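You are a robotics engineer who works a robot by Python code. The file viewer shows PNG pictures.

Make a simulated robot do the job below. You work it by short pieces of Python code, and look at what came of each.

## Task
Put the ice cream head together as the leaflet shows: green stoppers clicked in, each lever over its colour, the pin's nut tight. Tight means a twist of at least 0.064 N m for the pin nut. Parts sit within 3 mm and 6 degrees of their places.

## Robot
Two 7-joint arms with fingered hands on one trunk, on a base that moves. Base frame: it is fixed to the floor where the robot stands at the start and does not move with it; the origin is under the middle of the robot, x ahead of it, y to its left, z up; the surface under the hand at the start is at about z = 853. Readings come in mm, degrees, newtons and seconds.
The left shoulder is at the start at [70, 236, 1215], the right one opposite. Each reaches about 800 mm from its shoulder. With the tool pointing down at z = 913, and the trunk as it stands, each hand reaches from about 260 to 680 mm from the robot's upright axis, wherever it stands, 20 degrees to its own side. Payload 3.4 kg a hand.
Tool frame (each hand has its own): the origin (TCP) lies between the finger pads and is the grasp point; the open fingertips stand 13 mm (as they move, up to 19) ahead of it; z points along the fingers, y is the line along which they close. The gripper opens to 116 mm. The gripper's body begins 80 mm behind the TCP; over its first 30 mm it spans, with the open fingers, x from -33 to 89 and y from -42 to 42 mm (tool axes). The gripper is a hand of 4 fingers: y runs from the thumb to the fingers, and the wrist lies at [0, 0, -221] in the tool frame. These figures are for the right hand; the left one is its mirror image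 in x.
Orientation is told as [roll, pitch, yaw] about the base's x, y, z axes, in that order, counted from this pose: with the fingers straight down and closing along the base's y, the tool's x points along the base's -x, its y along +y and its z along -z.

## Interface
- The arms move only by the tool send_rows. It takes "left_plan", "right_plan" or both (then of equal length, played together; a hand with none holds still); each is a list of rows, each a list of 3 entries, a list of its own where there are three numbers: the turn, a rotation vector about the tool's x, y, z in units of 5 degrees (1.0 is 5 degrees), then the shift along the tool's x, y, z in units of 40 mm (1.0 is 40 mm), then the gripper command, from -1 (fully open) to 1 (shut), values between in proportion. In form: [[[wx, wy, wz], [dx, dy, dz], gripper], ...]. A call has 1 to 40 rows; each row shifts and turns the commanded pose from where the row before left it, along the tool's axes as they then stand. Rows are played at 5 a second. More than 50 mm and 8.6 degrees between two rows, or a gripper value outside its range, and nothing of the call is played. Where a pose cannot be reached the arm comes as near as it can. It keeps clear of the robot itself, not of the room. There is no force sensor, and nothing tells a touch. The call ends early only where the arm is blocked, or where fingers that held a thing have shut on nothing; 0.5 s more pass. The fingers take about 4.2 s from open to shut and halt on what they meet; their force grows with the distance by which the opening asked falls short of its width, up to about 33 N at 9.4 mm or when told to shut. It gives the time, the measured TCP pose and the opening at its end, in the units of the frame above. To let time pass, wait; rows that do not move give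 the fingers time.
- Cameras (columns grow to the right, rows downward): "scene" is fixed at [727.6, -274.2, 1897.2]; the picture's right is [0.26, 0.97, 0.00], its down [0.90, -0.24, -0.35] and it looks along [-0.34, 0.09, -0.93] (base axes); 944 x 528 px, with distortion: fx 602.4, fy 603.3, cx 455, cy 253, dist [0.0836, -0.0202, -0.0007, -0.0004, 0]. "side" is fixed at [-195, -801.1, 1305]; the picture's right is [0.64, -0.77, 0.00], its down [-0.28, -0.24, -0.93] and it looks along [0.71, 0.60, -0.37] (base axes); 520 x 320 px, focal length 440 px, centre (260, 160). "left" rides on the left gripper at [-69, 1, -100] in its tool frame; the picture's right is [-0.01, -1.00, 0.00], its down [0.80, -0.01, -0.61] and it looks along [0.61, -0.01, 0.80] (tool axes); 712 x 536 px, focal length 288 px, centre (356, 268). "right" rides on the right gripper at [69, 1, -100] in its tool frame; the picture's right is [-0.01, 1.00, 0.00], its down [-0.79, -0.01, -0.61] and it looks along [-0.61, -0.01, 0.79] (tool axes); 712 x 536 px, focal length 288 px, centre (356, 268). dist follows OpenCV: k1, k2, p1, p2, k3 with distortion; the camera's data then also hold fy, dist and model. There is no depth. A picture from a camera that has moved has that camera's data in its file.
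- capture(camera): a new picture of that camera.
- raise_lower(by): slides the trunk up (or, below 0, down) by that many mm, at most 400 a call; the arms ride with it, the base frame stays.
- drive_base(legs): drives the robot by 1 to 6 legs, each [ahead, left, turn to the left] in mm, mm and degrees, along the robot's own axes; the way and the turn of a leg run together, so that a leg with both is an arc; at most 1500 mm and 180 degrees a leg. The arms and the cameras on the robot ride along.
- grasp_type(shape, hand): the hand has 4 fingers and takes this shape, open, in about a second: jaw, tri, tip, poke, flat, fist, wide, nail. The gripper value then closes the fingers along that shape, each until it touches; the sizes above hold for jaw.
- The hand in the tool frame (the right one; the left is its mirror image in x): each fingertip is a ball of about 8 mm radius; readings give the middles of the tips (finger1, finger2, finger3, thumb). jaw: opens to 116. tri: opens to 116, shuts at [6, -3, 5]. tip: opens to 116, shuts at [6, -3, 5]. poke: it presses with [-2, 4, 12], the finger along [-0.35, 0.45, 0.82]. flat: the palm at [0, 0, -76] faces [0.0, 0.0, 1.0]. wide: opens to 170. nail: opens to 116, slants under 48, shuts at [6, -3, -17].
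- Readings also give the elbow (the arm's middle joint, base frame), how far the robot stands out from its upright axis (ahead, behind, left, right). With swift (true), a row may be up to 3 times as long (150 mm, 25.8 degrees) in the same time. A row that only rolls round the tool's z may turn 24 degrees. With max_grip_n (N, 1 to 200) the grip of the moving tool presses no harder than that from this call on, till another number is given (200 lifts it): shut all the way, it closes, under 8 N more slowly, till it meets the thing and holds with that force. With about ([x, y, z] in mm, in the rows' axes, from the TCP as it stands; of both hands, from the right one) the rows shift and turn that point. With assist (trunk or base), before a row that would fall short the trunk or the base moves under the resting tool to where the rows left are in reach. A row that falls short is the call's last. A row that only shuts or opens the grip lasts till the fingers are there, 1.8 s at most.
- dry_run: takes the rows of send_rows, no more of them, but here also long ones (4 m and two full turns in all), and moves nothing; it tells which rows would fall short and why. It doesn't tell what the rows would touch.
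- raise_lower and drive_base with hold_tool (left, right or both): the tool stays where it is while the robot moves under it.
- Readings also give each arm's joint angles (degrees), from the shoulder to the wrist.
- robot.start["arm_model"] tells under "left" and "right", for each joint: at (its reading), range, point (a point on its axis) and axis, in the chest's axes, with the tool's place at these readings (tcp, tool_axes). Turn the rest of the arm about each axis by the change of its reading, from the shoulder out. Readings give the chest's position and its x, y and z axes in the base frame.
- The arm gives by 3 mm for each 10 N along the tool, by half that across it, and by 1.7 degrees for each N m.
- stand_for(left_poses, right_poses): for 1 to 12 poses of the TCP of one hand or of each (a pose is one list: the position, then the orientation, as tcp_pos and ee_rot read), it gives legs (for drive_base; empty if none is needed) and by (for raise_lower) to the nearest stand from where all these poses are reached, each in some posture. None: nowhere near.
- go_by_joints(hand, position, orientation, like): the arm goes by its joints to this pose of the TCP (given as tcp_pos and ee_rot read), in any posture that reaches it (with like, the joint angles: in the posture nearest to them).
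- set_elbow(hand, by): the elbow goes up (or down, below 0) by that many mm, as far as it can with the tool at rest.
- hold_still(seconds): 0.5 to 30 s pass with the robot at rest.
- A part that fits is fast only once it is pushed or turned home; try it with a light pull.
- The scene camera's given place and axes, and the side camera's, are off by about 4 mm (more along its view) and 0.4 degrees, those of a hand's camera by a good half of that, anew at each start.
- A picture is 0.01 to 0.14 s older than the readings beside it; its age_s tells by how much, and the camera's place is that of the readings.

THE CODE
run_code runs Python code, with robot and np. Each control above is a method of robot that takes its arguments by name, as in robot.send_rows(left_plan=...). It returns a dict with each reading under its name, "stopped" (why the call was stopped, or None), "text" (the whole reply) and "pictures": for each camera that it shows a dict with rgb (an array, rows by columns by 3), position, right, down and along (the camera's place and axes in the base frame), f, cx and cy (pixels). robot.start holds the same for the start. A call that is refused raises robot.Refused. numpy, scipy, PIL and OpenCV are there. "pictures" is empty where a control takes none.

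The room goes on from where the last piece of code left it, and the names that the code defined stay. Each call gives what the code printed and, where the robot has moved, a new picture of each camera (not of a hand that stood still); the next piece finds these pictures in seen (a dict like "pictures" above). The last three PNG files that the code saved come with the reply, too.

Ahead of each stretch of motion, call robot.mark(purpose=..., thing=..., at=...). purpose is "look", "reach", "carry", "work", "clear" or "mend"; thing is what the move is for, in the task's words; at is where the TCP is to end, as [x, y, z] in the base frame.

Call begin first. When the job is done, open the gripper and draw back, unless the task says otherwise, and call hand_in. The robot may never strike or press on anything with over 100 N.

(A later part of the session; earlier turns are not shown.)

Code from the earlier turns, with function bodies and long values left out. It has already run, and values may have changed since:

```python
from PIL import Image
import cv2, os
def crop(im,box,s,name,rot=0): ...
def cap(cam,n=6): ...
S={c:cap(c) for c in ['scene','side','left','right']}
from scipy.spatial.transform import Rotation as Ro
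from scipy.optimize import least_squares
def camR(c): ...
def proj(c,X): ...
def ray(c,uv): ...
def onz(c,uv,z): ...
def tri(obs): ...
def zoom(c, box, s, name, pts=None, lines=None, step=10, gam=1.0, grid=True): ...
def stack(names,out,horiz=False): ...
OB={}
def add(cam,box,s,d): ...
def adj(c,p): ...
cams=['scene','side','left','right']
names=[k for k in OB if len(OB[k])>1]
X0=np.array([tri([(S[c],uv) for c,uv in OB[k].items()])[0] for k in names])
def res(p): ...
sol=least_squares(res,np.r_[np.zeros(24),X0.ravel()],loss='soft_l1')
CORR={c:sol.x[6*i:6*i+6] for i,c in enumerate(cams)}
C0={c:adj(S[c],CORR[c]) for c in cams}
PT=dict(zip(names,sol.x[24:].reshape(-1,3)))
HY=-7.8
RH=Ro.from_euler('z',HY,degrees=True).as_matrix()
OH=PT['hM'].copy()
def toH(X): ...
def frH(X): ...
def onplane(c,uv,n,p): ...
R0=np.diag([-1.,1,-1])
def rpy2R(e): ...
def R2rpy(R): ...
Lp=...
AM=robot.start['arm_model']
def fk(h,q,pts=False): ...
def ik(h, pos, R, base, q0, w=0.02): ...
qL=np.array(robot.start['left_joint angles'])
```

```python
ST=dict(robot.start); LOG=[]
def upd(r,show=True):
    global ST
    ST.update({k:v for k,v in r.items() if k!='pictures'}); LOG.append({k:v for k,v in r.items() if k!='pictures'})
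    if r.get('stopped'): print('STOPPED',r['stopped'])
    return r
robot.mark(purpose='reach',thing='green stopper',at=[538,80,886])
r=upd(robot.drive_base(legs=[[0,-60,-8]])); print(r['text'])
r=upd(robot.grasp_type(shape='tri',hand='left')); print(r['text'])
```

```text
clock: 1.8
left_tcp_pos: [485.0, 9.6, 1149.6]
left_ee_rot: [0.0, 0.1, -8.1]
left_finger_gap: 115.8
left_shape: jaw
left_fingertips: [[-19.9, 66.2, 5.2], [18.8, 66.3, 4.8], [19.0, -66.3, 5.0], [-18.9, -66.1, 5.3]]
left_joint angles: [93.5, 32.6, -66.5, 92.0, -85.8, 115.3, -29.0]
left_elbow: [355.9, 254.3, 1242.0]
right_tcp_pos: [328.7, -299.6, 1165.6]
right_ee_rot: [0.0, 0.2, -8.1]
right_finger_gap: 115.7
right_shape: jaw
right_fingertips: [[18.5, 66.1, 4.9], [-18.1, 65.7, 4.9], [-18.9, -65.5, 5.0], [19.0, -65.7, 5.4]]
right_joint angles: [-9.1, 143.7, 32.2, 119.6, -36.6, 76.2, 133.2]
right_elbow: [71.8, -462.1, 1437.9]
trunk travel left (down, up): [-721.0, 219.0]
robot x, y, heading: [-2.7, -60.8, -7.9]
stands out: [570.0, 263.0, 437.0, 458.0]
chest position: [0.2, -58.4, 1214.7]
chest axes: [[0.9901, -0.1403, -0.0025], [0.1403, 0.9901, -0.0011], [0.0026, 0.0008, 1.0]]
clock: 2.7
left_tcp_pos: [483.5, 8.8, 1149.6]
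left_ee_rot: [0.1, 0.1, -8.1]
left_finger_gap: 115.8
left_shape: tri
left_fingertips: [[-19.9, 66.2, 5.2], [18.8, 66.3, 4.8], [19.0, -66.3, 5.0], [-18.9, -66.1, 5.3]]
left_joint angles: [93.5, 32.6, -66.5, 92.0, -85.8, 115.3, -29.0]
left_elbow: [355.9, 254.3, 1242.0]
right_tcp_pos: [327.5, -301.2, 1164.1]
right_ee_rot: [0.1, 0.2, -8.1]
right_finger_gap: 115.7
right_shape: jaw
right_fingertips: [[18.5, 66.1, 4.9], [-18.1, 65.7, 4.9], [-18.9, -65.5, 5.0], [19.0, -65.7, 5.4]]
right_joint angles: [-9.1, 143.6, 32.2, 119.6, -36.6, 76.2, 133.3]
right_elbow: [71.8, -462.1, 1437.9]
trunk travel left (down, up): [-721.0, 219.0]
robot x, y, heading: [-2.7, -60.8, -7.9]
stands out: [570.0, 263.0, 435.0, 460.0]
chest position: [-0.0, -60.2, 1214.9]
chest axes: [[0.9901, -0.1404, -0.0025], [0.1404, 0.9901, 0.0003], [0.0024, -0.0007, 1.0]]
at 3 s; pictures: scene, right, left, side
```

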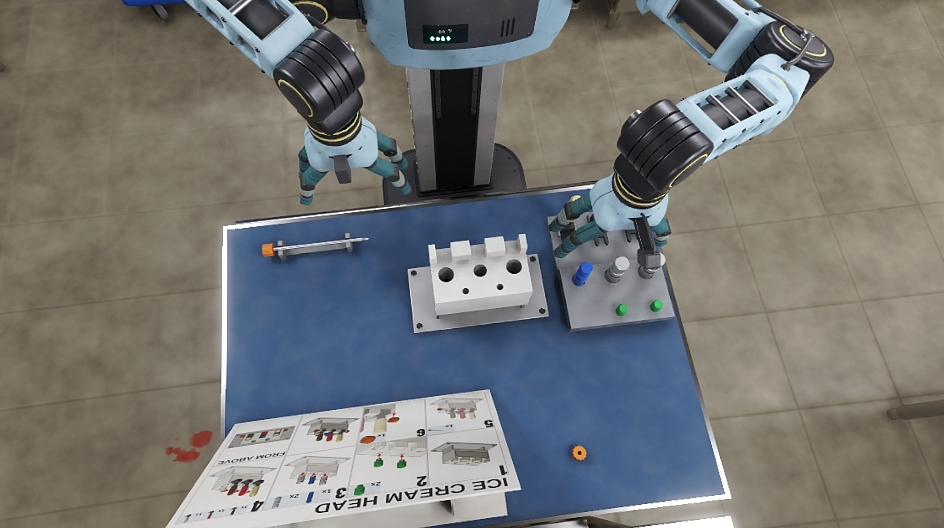

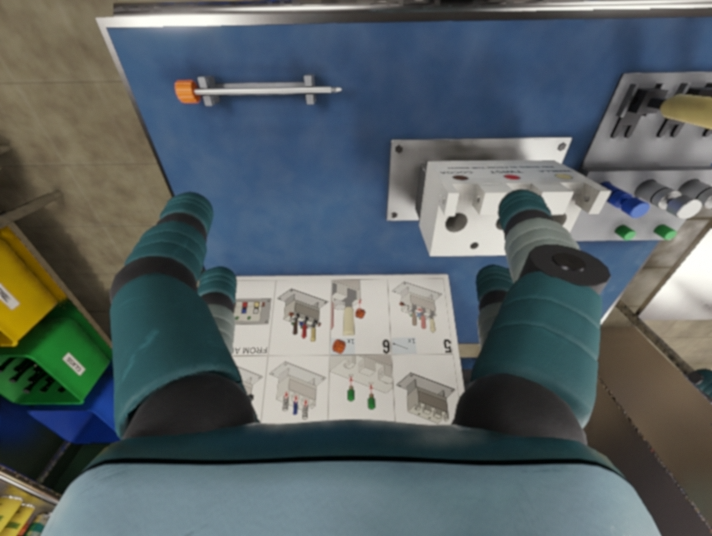

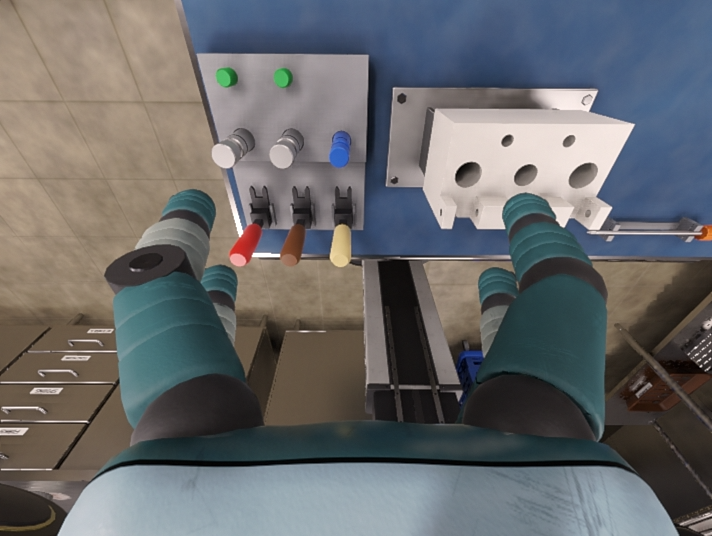

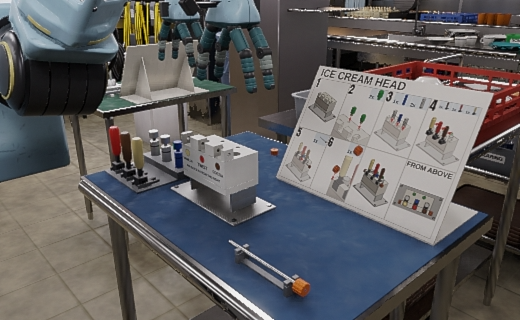

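```python
V={}  # stored views
def keep(name,cam,n=4):
    p=cap(cam,n); p['cam']=cam; p['st']=dict(ST); V[name]=p; return p
for c in ('left','right'):
    S[c]['cam']=c; S[c]['st']={k:v for k,v in robot.start.items() if k!='pictures'}; V[c[0].upper()+'0']=S[c]
keep('L1','left'); keep('R1','right')
def meas(h): return np.array(ST[h+'_tcp_pos'],float),rpy2R(ST[h+'_ee_rot'])
GR={'left':-1.,'right':-1.}
def g_of(gap): return float(np.clip(1-2*gap/116.,-1,1))
from scipy.spatial.transform import Slerp
def path(p0,R0_,wps,step=35.,rstep=7.,blend=25.,n=None,ease=True):
    # wps: list of (pos,R); returns smooth list of poses
    Ps=[np.array(p0,float)]+[np.array(w[0],float) for w in wps]; Rs=[R0_]+[w[1] for w in wps]
    L=[max(np.linalg.norm(Ps[i+1]-Ps[i])/step,np.degrees(Ro.from_matrix(Rs[i].T@Rs[i+1]).magnitude())/rstep,1e-4) for i in range(len(wps))]
    s=np.r_[0,np.cumsum(L)]; sl=Slerp(s,Ro.from_matrix(np.array(Rs))); Ps=np.array(Ps)
    if n is None: n=max(1,int(np.ceil(s[-1]*(1.35 if ease else 1))))
    t=np.arange(1,n+1)/n
    if ease and n>2: t=0.4*t+0.6*(0.5-0.5*np.cos(np.pi*t))
    lin=lambda x:np.array([np.interp(x,s,Ps[:,k]) for k in range(3)])
    out=[]
    for x in np.clip(t*s[-1],0,s[-1]):
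        p=lin(x)
        for i in range(1,len(s)-1):
            b=min(blend/step,L[i-1]/2,L[i]/2)
            if b>0 and abs(x-s[i])<b:
                a=(x-s[i]+b)/(2*b); p=(1-a)**2*lin(s[i]-b)+2*a*(1-a)*Ps[i]+a*a*lin(s[i]+b)
        out.append((p,sl(x).as_matrix()))
    return out
def rows_of(p,R,poses,g):
    rows=[]
    for i,(p1,R1) in enumerate(poses):
        gi=g[min(i,len(g)-1)] if hasattr(g,'__len__') else g
        rows.append([(np.degrees(Ro.from_matrix(R.T@R1).as_rotvec())/5).tolist(),(R.T@(p1-p)/40).tolist(),float(gi)]); p,R=p1,R1
    return rows
def rep(h):
    p,R=meas(h)
    print(h,'t',ST['clock'],'H',toH(p).round(2),'rpyH',R2rpy(RH.T@R).round(2),'gap',ST[h+'_finger_gap'],'tips',np.array(ST[h+'_fingertips']).tolist(),'q',np.array(ST[h+'_joint angles']).tolist(),'chest',np.array(ST['chest position']).tolist())
def RHy(yaw=0,roll=0,pitch=0): return RH@rpy2R([roll,pitch,yaw])
def send(plans,**kw):
    n=max(len(v) for v in plans.values())
    for h,v in plans.items():
        v+= [[[0,0,0],[0,0,0],v[-1][2]]]*(n-len(v)); GR[h]=v[-1][2]
    r=upd(robot.send_rows(**{h+'_plan':v for h,v in plans.items()},**kw))
    for h in plans: rep(h)
    return r
pl,Rl=meas('left'); pr,Rr=meas('right')
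tl=frH([66,240,-30]); tr=frH([-120,-340,120])
posesR=path(pr,Rr,[(tr,RHy(90))],rstep=8.3); n=len(posesR)
posesL=path(pl,Rl,[(frH([66,240,60]),RHy(0)),(tl,RHy(0))],n=n,blend=45)
A=rows_of(pl,Rl,posesL,g_of(40)); B=rows_of(pr,Rr,posesR,g_of(44))
print(n,robot.dry_run(left_plan=A,right_plan=B)['text'])
robot.mark(purpose='reach',thing='green stopper',at=frH([70,240,-90]).tolist())
r=send({'left':A,'right':B}); print(r['text'])
```

```text
15 every row is in reach
left fingertips at the last pose, as now bent (base frame): [[561.0, 142.0, 943.0], [523.0, 147.0, 943.0], [506.0, 17.0, 944.0], [543.0, 12.0, 944.0]]
right fingertips at the last pose, as now bent (base frame): [[203.0, -479.0, 1094.0], [208.0, -441.0, 1094.0], [339.0, -459.0, 1094.0], [334.0, -497.0, 1094.0]]
left t 7.0 H [ 65.46 239.71 -27.69] rpyH [ 0.1  0.1 -0.3] gap 39.4 tips [[-18.7, 27.5, 5.1], [19.1, 27.9, 5.6], [18.8, -26.5, 5.4], [-18.4, -28.6, 3.9]] q [82.5, 45.7, -87.3, 91.7, -95.3, 87.4, -44.0] chest [-0.4, -60.5, 1214.5]
right t 7.0 H [-121.6  -339.94  120.41] rpyH [ 0.1 -0.1 90.2] gap 43.4 tips [[19.2, 29.4, 5.3], [-19.0, 29.6, 4.8], [-19.4, -29.8, 4.9], [19.4, -29.8, 5.5]] q [-2.3, 81.4, 28.0, 127.6, -80.9, 115.4, 36.9] chest [-0.4, -60.5, 1214.5]
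clock: 7.0
left_tcp_pos: [533.7, 79.7, 949.7]
left_ee_rot: [0.1, 0.1, -8.1]
left_finger_gap: 39.4
left_shape: tri
left_fingertips: [[-18.7, 27.5, 5.1], [19.1, 27.9, 5.6], [18.8, -26.5, 5.4], [-18.4, -28.6, 3.9]]
left_joint angles: [82.5, 45.7, -87.3, 91.7, -95.3, 87.4, -44.0]
left_elbow: [331.3, 310.2, 1187.5]
right_tcp_pos: [269.7, -469.2, 1097.8]
right_ee_rot: [0.1, -0.1, 82.4]
right_finger_gap: 43.4
right_shape: jaw
right_fingertips: [[19.2, 29.4, 5.3], [-19.0, 29.6, 4.8], [-19.4, -29.8, 4.9], [19.4, -29.8, 5.5]]
right_joint angles: [-2.3, 81.4, 28.0, 127.6, -80.9, 115.4, 36.9]
right_elbow: [19.0, -575.0, 1185.1]
left joints allow a turn about the tool's z of: [120.0, -210.0]
right joints allow a turn about the tool's z of: [130.0, -200.0]
trunk travel left (down, up): [-721.0, 219.0]
robot x, y, heading: [-2.7, -60.8, -7.9]
stands out: [609.0, 263.0, 478.0, 578.0]
chest position: [-0.4, -60.5, 1214.5]
chest axes: [[0.9901, -0.1404, -0.0023], [0.1404, 0.9901, 0.0005], [0.0022, -0.0009, 1.0]]
at 7 s; pictures: scene, right, left, side
```

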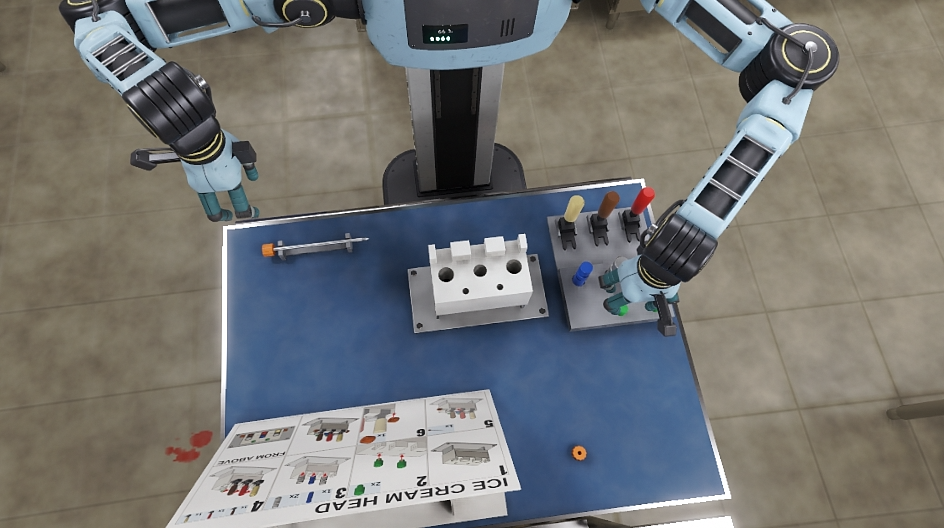

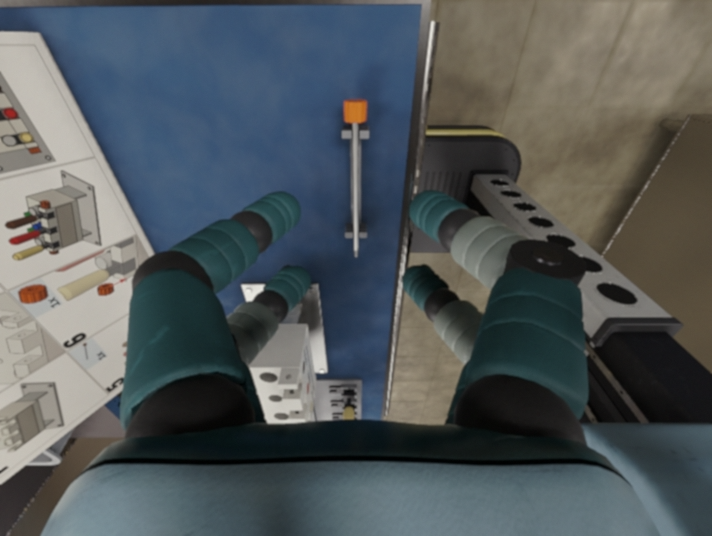

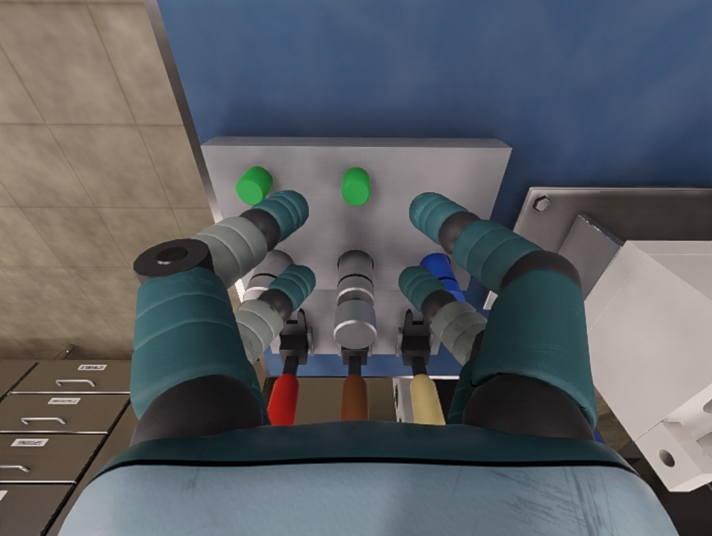

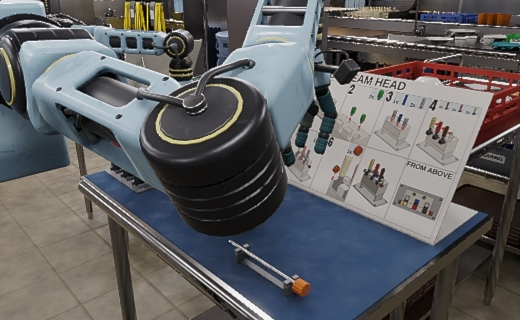

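```python
keep('L2','left'); keep('R2','right')
def Hcam(p,corr=True):
    # camera expressed in the head frame
    c=adj(p,CORR[p['cam']] if corr else np.zeros(6)); c['position']=toH(c['position'])
    for k in ('right','down','along'): c[k]=c[k]@RH
    return c
def circ(c,r,ax=(0,0,1),n=48,a0=0,a1=360):
    ax=np.array(ax,float); ax/=np.linalg.norm(ax); e1=np.cross([0,1,0],ax) if abs(ax[1])<.9 else np.cross(ax,[0,0,1]); e1/=np.linalg.norm(e1); e2=np.cross(ax,e1)
    t=np.radians(np.linspace(a0,a1,n)); return np.array(c)+r*(np.outer(np.cos(t),e1)+np.outer(np.sin(t),e2))
c=Hcam(V['L2'])
Ls=[circ([70,v,-82.5],8) for v in (240,300)]+[circ([70,v,-102],9) for v in (240,300)]+[circ([5,240,z],12) for z in (-35,-102)]+[[[-15,150,-102],[90,150,-102],[90,330,-102],[-15,330,-102]]]
zoom(c,(190,125,520,430),4.5,'a.png',lines=Ls,gam=.7,grid=False)
zoom(c,(270,240,450,400),8,'b.png',gam=.6)
# finger outline in tool frame
p,R=meas('left'); cc=adj(V['L2'],CORR['left'])
for nm,uv in dict(ball=(428,211),j1=(457,230),mid=(490,250),j2=(545,280),prox=(535,350),tipend=(409,210)).items():
    print(nm,(onplane(cc,uv,R[:,0],p-19*R[:,0])-p)@R)
tips=[p+R@np.array(t) for t in ST['left_fingertips']]
zoom(cc,(230,170,600,440),4,'c.png',lines=[circ(t,8,t-cc['position']) for t in tips],gam=.7,step=20)
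```

```text
ball [-19.   -28.02   6.16]
j1 [-19.   -35.56  -8.89]
mid [-19.   -42.79 -21.7 ]
j2 [-19.   -52.94 -36.81]
prox [-19.   -38.16 -60.94]
tipend [-19.   -20.46   6.83]
at 7 s; pictures: a.png, b.png, c.png
```

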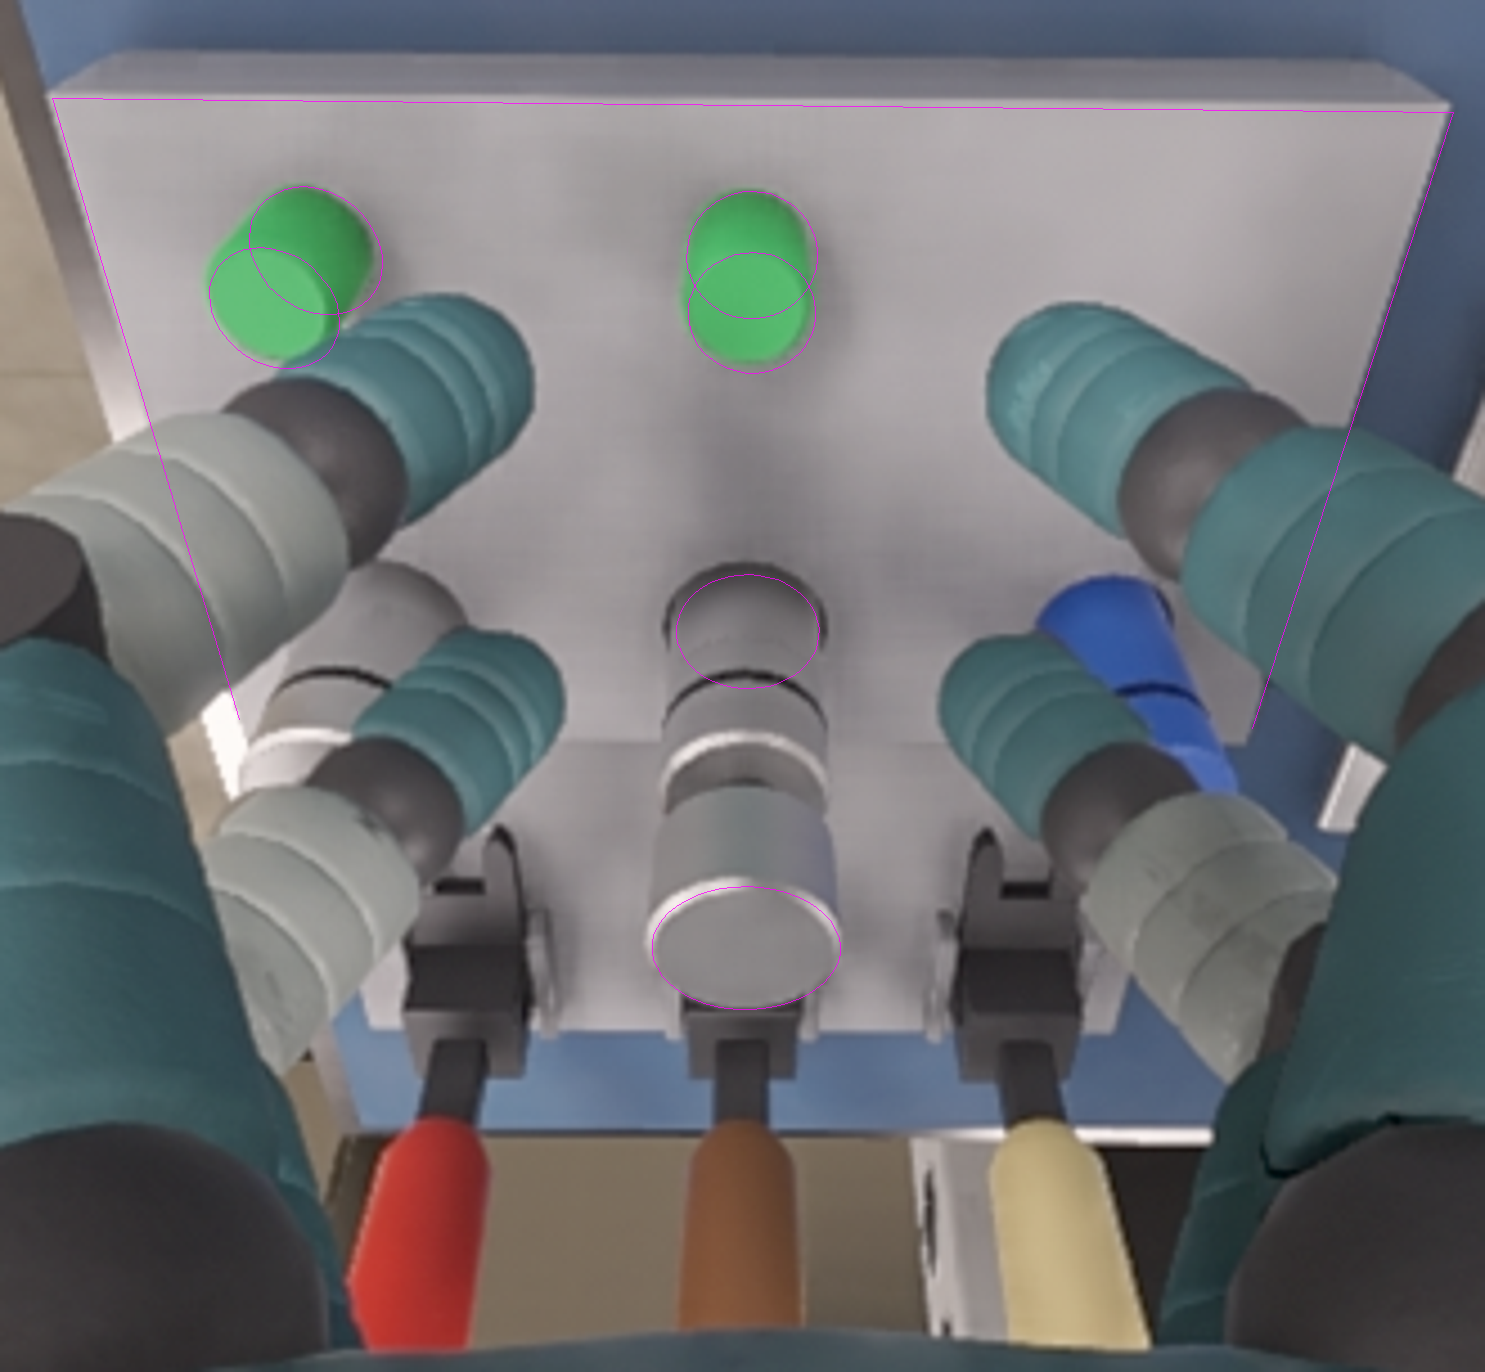

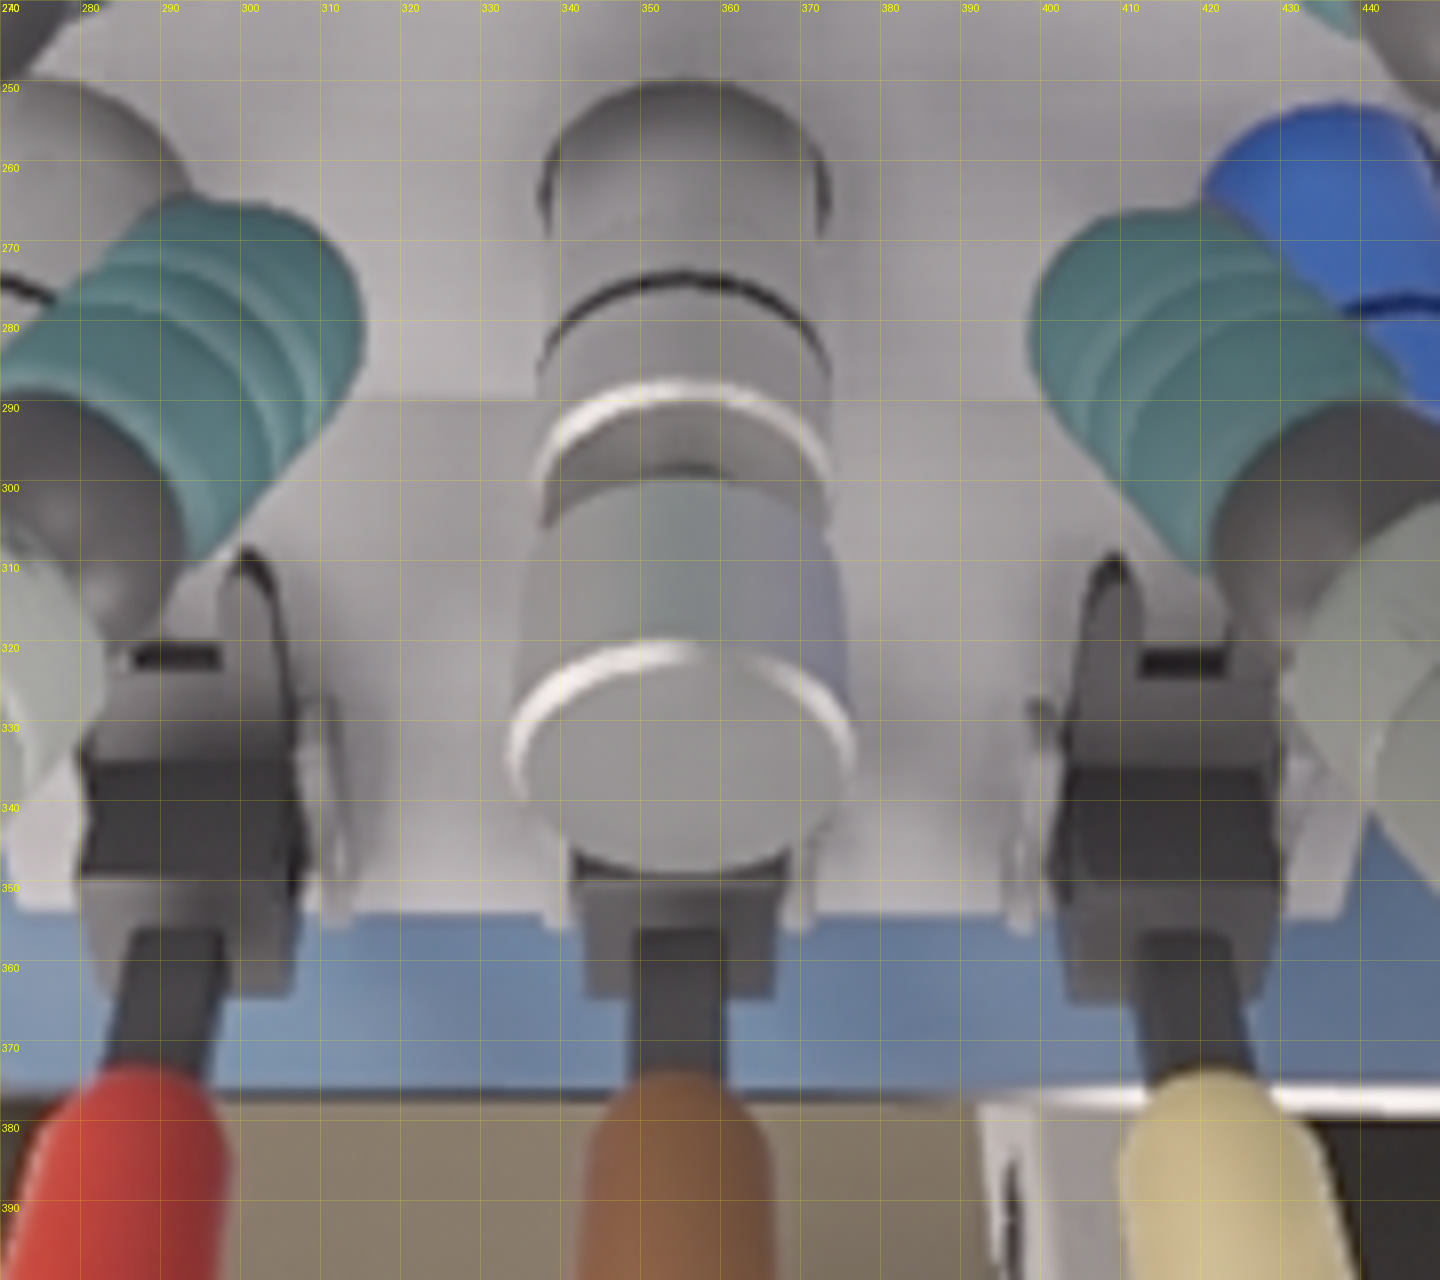

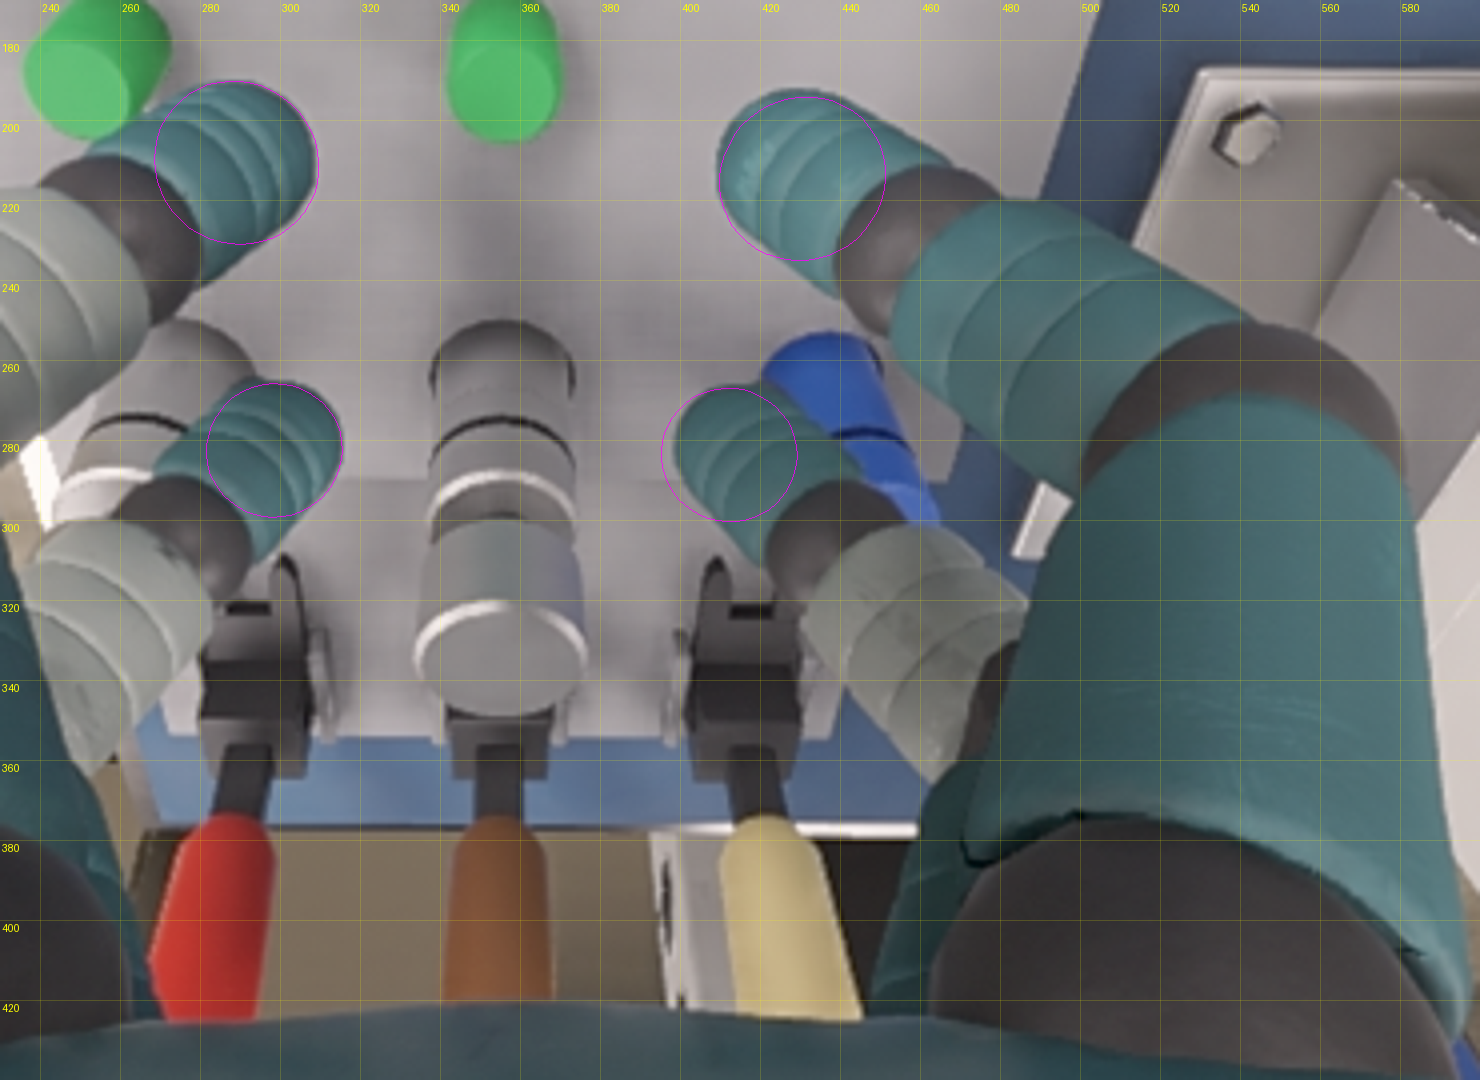

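```python
from scipy.ndimage import map_coordinates, gaussian_filter
def find_edges(c,curve,w=3.,thr=4.,lin=True):
    im=c.get('_f')
    if im is None:
        im=c['_f']=gaussian_filter(c['rgb'].astype(float),(0.5,0.5,0))
    q=proj(c,curve); t=np.gradient(q,axis=0); t/=np.linalg.norm(t,axis=1)[:,None]+1e-9; n=np.stack([t[:,1],-t[:,0]],1)
    s=np.arange(-w-.5,w+.51,.25); XY=q[:,None,:]+s[None,:,None]*n[:,None,:]
    pr=np.stack([map_coordinates(im[...,k],[XY[...,1]-.5,XY[...,0]-.5],order=1,mode='nearest') for k in range(3)],-1)
    pr=gaussian_filter(pr,(0,1.5,0),mode='nearest')
    g=np.linalg.norm(np.gradient(pr,axis=1),axis=2)*4/1.7
    k=np.argmax(g[:,1:-1]*np.exp(-(s[1:-1]/(1.5*w))**2),1)+1; i=np.arange(len(q))
    a,b,d=g[i,k-1],g[i,k],g[i,k+1]; off=np.clip(.5*(a-d)/(a-2*b+d-1e-9),-1,1)
    e=q+(s[k]+off*.25)[:,None]*n
    H_,W_=im.shape[:2]
    ok=(b>thr)&(k>1)&(k<len(s)-2)&(q[:,0]>3)&(q[:,0]<W_-3)&(q[:,1]>3)&(q[:,1]<H_-3)
    if c.get('mask') is not None:
        ok&=~c['mask'][np.clip(q[:,1].astype(int),0,H_-1),np.clip(q[:,0].astype(int),0,W_-1)]
    return e,n,ok
def efit(model,p0,sig,ws=(4,2.5,1.5),thr=4.,ret=False):
    # model(p) -> list of (cam, curve)
    p=np.array(p0,float); p0=p.copy(); sig=np.array(sig,float)
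    for w in ws:
        E=[find_edges(c,cu,w,thr) for c,cu in model(p)]
        def f(x):
            return np.concatenate([(((proj(c,cu)-e)*n).sum(1)/0.3)[ok] for (c,cu),(e,n,ok) in zip(model(x),E)]+[(x-p0)/sig])
        s=least_squares(f,p,loss='cauchy',f_scale=max(1,w*.8)); p=s.x
    r=s.fun[:-len(p)]*.3
    print('  fit n',len(r),'med|r| %.2f px'%np.median(np.abs(r)))
    return p
def handmask(p,grow=2.):
    h=p['cam']; st=p['st']; T=np.array(st[h+'_tcp_pos']); R=rpy2R(st[h+'_ee_rot']); c=adj(p,CORR[h])
    m=np.zeros(p['rgb'].shape[:2],np.uint8); m[415:]=1
    for t in np.array(st[h+'_fingertips']):
        sg=np.sign(t[1]); a=abs(t[1]); kn=np.array([t[0],sg*np.interp(a,[8,28,66],[42,53,62]),np.interp(a,[8,28,66],[-30,-37,-43])]); ba=np.array([t[0],sg*26,-76])
        for A,B,r0,r1 in ((t,kn,8,12.5),(kn,ba,13,14)):
            for x in np.linspace(0,1,25):
                X=T+R@(A+(B-A)*x); q=proj(c,circ(X,r0+(r1-r0)*x+grow*.5,X-c['position'],16))
                cv2.fillPoly(m,[np.clip(q,-3000,3000).astype(np.int32)],1)
    return m>0
def prep(name):
    p=V[name]; c=Hcam(p); c['_f']=gaussian_filter(c['rgb'].astype(float),(0.5,0.5,0))
    c['mask']=handmask(p) if p['cam'] in('left','right') else None
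    return c
def seg(a,b,n=12,m=.08): return np.array(a,float)+np.linspace(m,1-m,n)[:,None]*(np.array(b,float)-a)
def shiftcam(c,d,rv=(0,0,0),piv=None):
    c=dict(c); R=Ro.from_rotvec(np.radians(rv)).as_matrix(); piv=c['position'] if piv is None else np.array(piv)
    c['position']=R@(c['position']-piv)+piv+np.array(d)
    for k in ('right','down','along'): c[k]=R@c[k]
    return c
cs=[prep(n) for n in ('L0','L1','R0')]
def model(p):
    out=[]
    for i,c in enumerate(cs):
        c=shiftcam(c,p[6*i:6*i+3],p[6*i+3:6*i+6]); rb,rm,rs,us=p[18:22]
        out+=[(c,circ([0,v,0],rb)) for v in(-55,55)]+[(c,circ([0,0,0],rm))]+[(c,circ([us,v,0],rs,n=24)) for v in(-27.5,27.5)]
    return out
p=efit(model,[0]*18+[12.5,10.5,5,31],[1,1,1,.1,.1,.1]*3+[5]*4); print(p[:18].reshape(3,6),p[18:])
def sil(c,A,B,rA,rB,n=10,m=.08):
    A=np.array(A,float);B=np.array(B,float); ax=(B-A)/np.linalg.norm(B-A); d=c['position']-A; h=d@ax; d=d-h*ax; D=np.linalg.norm(d); e1=d/D; e2=np.cross(ax,e1)
    ca=np.clip((rA+(rB-rA)*h/np.linalg.norm(B-A))/D,-1,1); sa=np.sqrt(1-ca*ca)
    return [seg(A+rA*(ca*e1+s*sa*e2),B+rB*(ca*e1+s*sa*e2),n,m) for s in(1,-1)]
def arc(c,C_,r,ax=(0,0,1),near=True,half=70,n=20):
    C_=np.array(C_,float); ax=np.array(ax,float); ax/=np.linalg.norm(ax); d=c['position']-C_; d-=ax*(d@ax); e1=d/np.linalg.norm(d)*(1 if near else -1); e2=np.cross(ax,e1)
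    t=np.radians(np.linspace(-half,half,n)); return C_+r*(np.outer(np.cos(t),e1)+np.outer(np.sin(t),e2))
zoom(cs[1],(200,50,380,275),6,'a.png',gam=.7,grid=False)
zoom(cs[1],(415,100,640,240),6.5,'b.png',gam=1,grid=False,lines=[cu for c,cu in model(p)[5:10]])
zoom(V['R1'],(225,270,470,425),6,'c.png',grid=False); Image.open('c.png').rotate(180).save('c.png')
c=prep('L2')
for nm,row in dict(ring=275,sh0=287.3,sh1=290.5,capb=299.5,capt0=320,capt1=323).items(): print(nm,onplane(c,(355,row),np.array([1.,0,0]),np.array([5.2+12.2,0,0])))
```

```text
fit n 573 med|r| 0.14 px
[[  0.22   0.27  -1.    -0.11  -0.    -0.01]
 [  0.99  -0.25   0.01  -0.03  -0.06  -0.11]
 [-16.66  -0.22  -6.44  -0.02  -3.13  -0.04]] [12.35 10.37  5.04 31.08]
ring [ 17.4  240.81 -75.52]
sh0 [ 17.4  240.73 -63.28]
sh1 [ 17.4  240.71 -60.3 ]
capb [ 17.4  240.66 -52.32]
capt0 [ 17.4  240.56 -36.1 ]
capt1 [ 17.4  240.55 -33.93]
at 7 s; pictures: a.png, b.png, c.png
```

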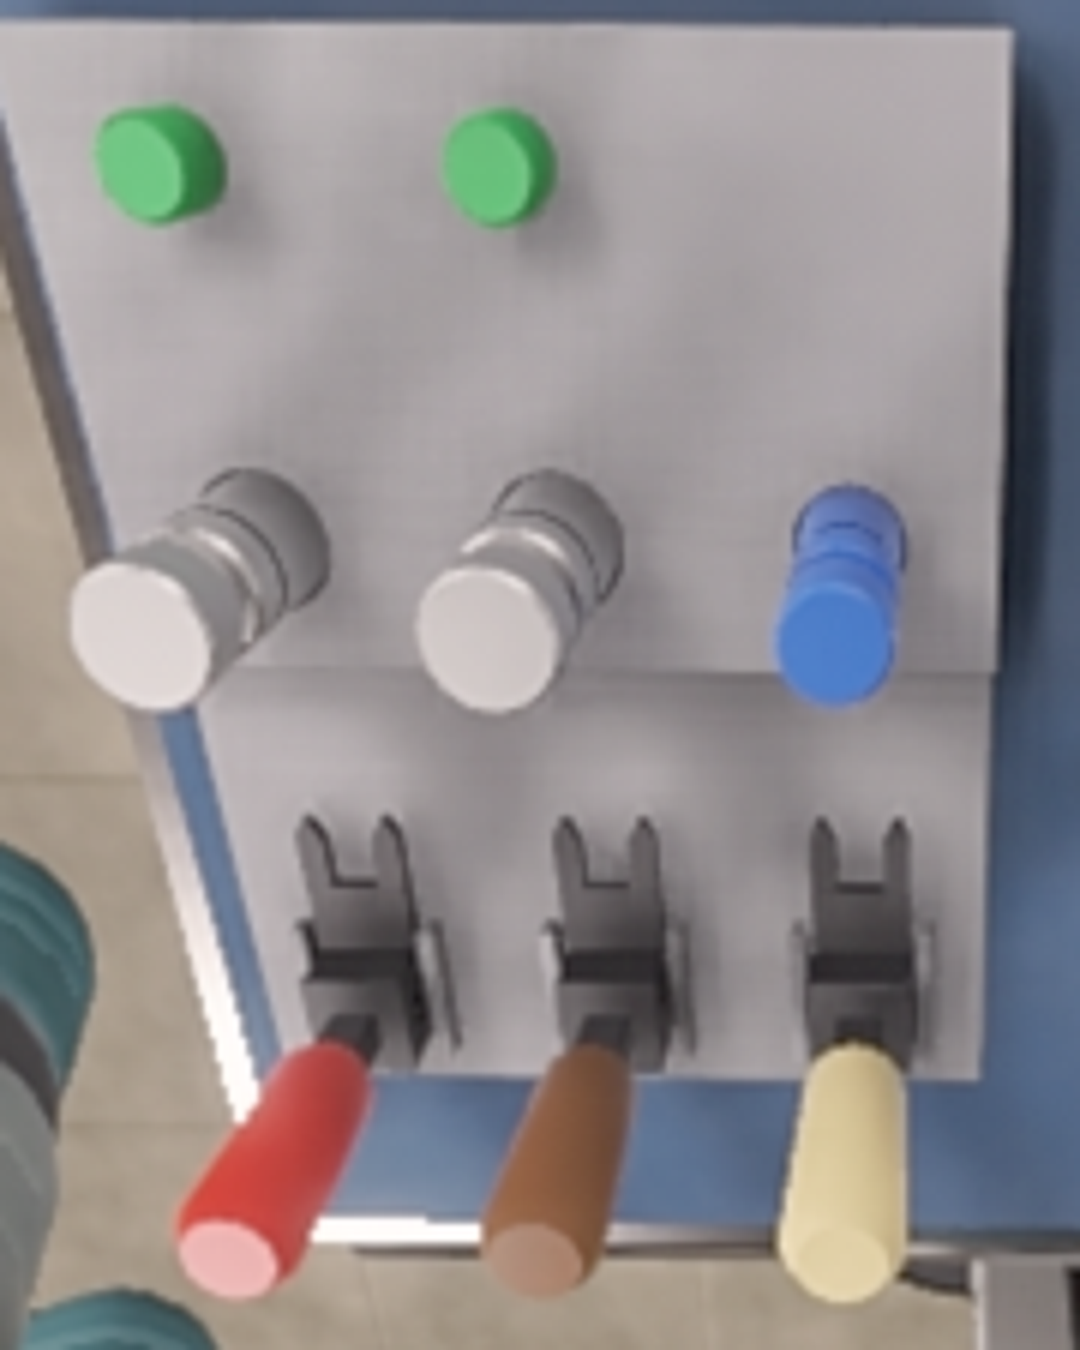

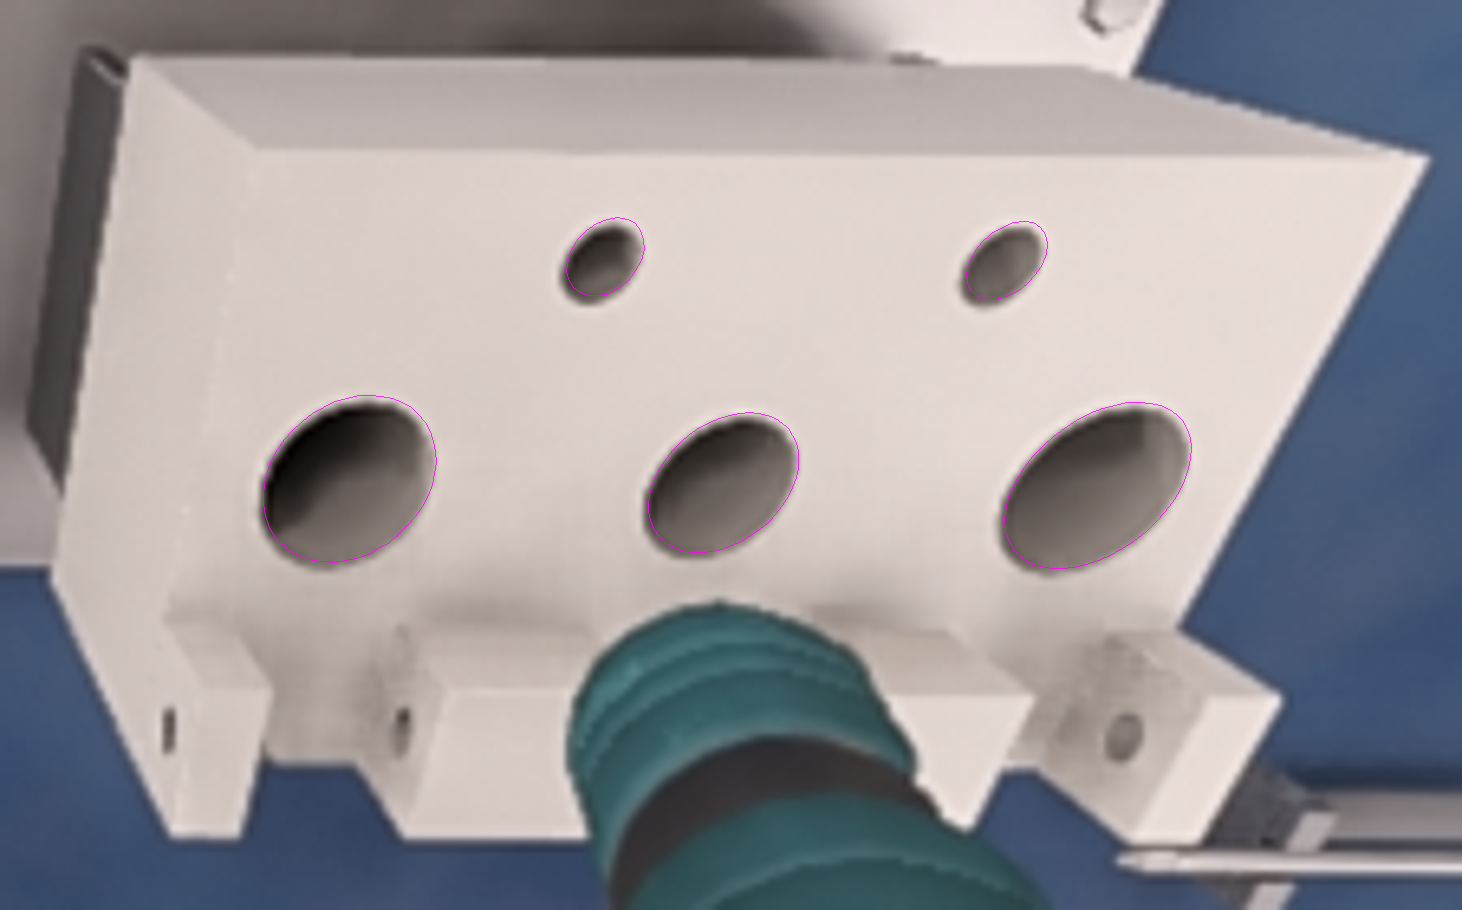

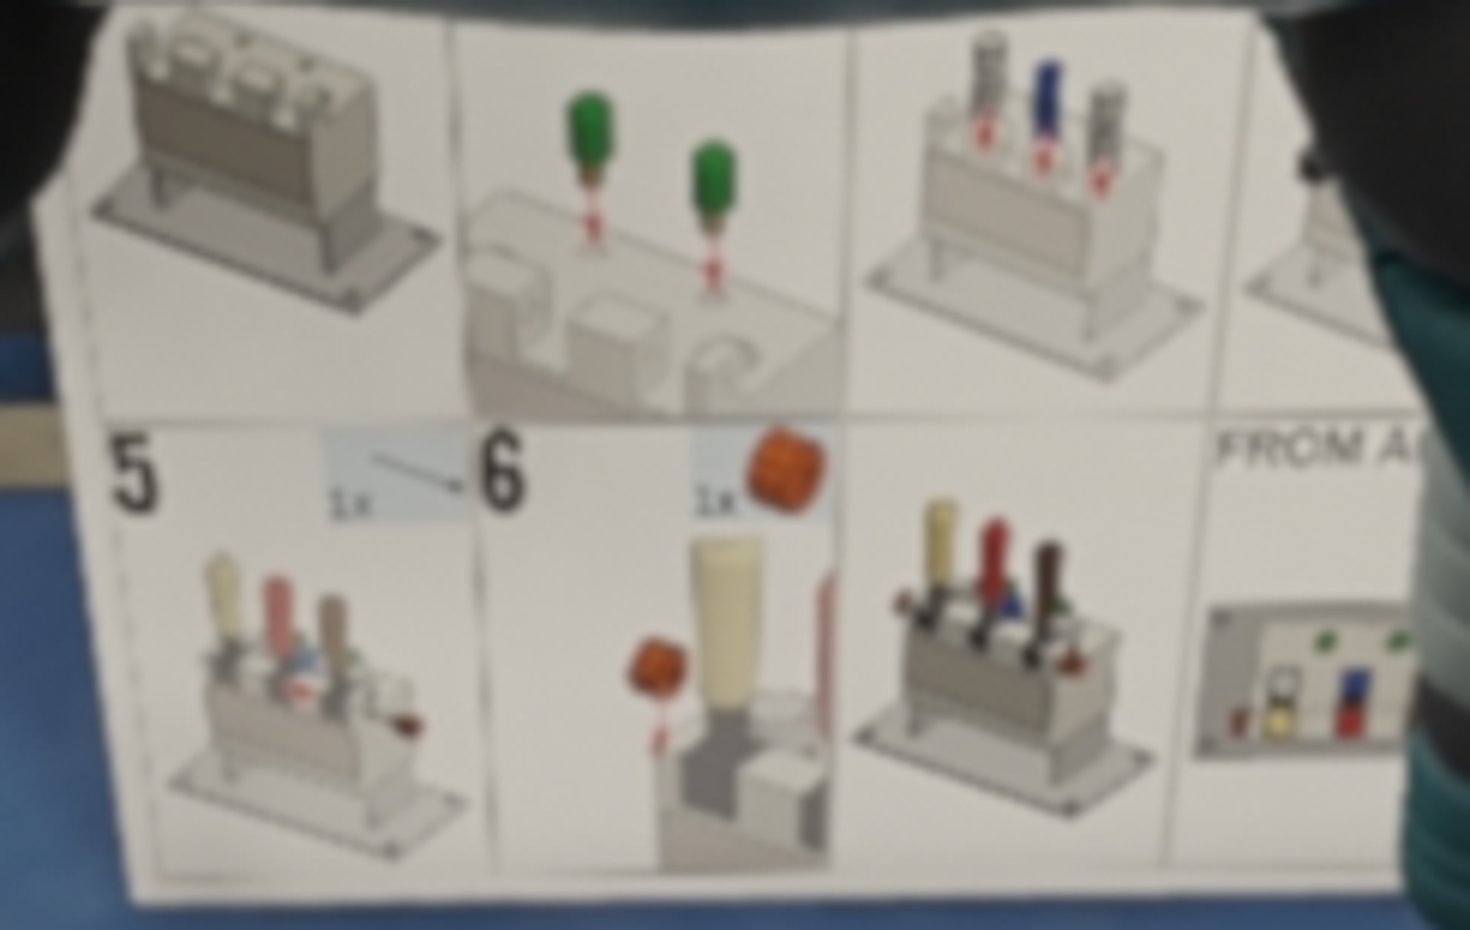

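```python
def efit(model,p0,sig,ws=(4,2.5,1.5),thr=4.,start=None,quiet=False):
    p0=np.array(p0,float); p=p0.copy() if start is None else np.array(start,float); sig=np.array(sig,float)
    for w in ws:
        E=[find_edges(c,cu,w,thr) for c,cu in model(p)]; k=max(1,w*.8)
        def raw(x): return np.concatenate([(((proj(c,cu)-e)*n).sum(1))[ok] for (c,cu),(e,n,ok) in zip(model(x),E)])
        def f(x):
            r=raw(x)/.3; r=np.sign(r)*k*np.sqrt(np.log1p((r/k)**2))
            return np.r_[r*.5,(x-p0)/sig]
        s=least_squares(f,p,diff_step=None); p=s.x
    r=raw(p)
    if not quiet: print('  fit n',len(r),'med|r| %.2f px'%np.median(np.abs(r)),'sd',np.sqrt(np.diag(np.linalg.inv(s.jac.T@s.jac))).round(2))
    return p
def Ry(a): return Ro.from_euler('y',a,degrees=True).as_matrix()
def Rx(a): return Ro.from_euler('x',a,degrees=True).as_matrix()
def Rz(a): return Ro.from_euler('z',a,degrees=True).as_matrix()
NP={'left':np.array([-19.,0,5]),'right':np.array([19.,0,5])}
def pinch(ptH,yaw,lean,h='left'):
    R=RHy(yaw)@Ry(lean if h=='left' else -lean); return frH(ptH)-R@NP[h],R
def pinchpt(h='left'):
    p,R=meas(h); t=np.array(ST[h+'_fingertips']); return toH(p+R@((t[0]+t[3])/2))
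def move(h,wps,g=None,dry=False,extra=None,**kw):
    skw={k:kw.pop(k) for k in list(kw) if k in('max_grip_n','assist')}
    p,R=meas(h); rows=rows_of(p,R,path(p,R,wps,**kw),GR[h] if g is None else g)
    if extra: rows+=extra
    t=robot.dry_run(**{h+'_plan':rows})['text']
    if dry or not t.startswith('every row is in reach'):
        print(len(rows),t); return None
    return send({h:rows},**skw)
def grip(h,gap,**kw):
    return send({h:[[[0,0,0],[0,0,0],g_of(gap)]]},**kw)
robot.mark(purpose='reach',thing='green stopper',at=pinch([70.1,240.3,-91],15,25)[0].tolist())
r=move('left',[pinch([71,240.3,-55],15,25),pinch([70.1,240.3,-91],15,25)],g=g_of(32),step=18,rstep=6.5)
print(pinchpt())
```

```text
left t 9.4 H [ 56.7  236.59 -78.79] rpyH [-0.4 24.9 15.5] gap 31.9 tips [[-18.9, 24.5, 4.1], [19.0, 24.2, 5.0], [18.4, -24.4, 5.1], [-18.7, -24.0, 4.5]] q [76.1, 30.7, -86.9, 58.1, -80.8, 98.1, -46.7] chest [-0.2, -60.7, 1214.5]
[ 71.33 240.87 -90.6 ]
at 9 s; pictures: scene, left, side
```

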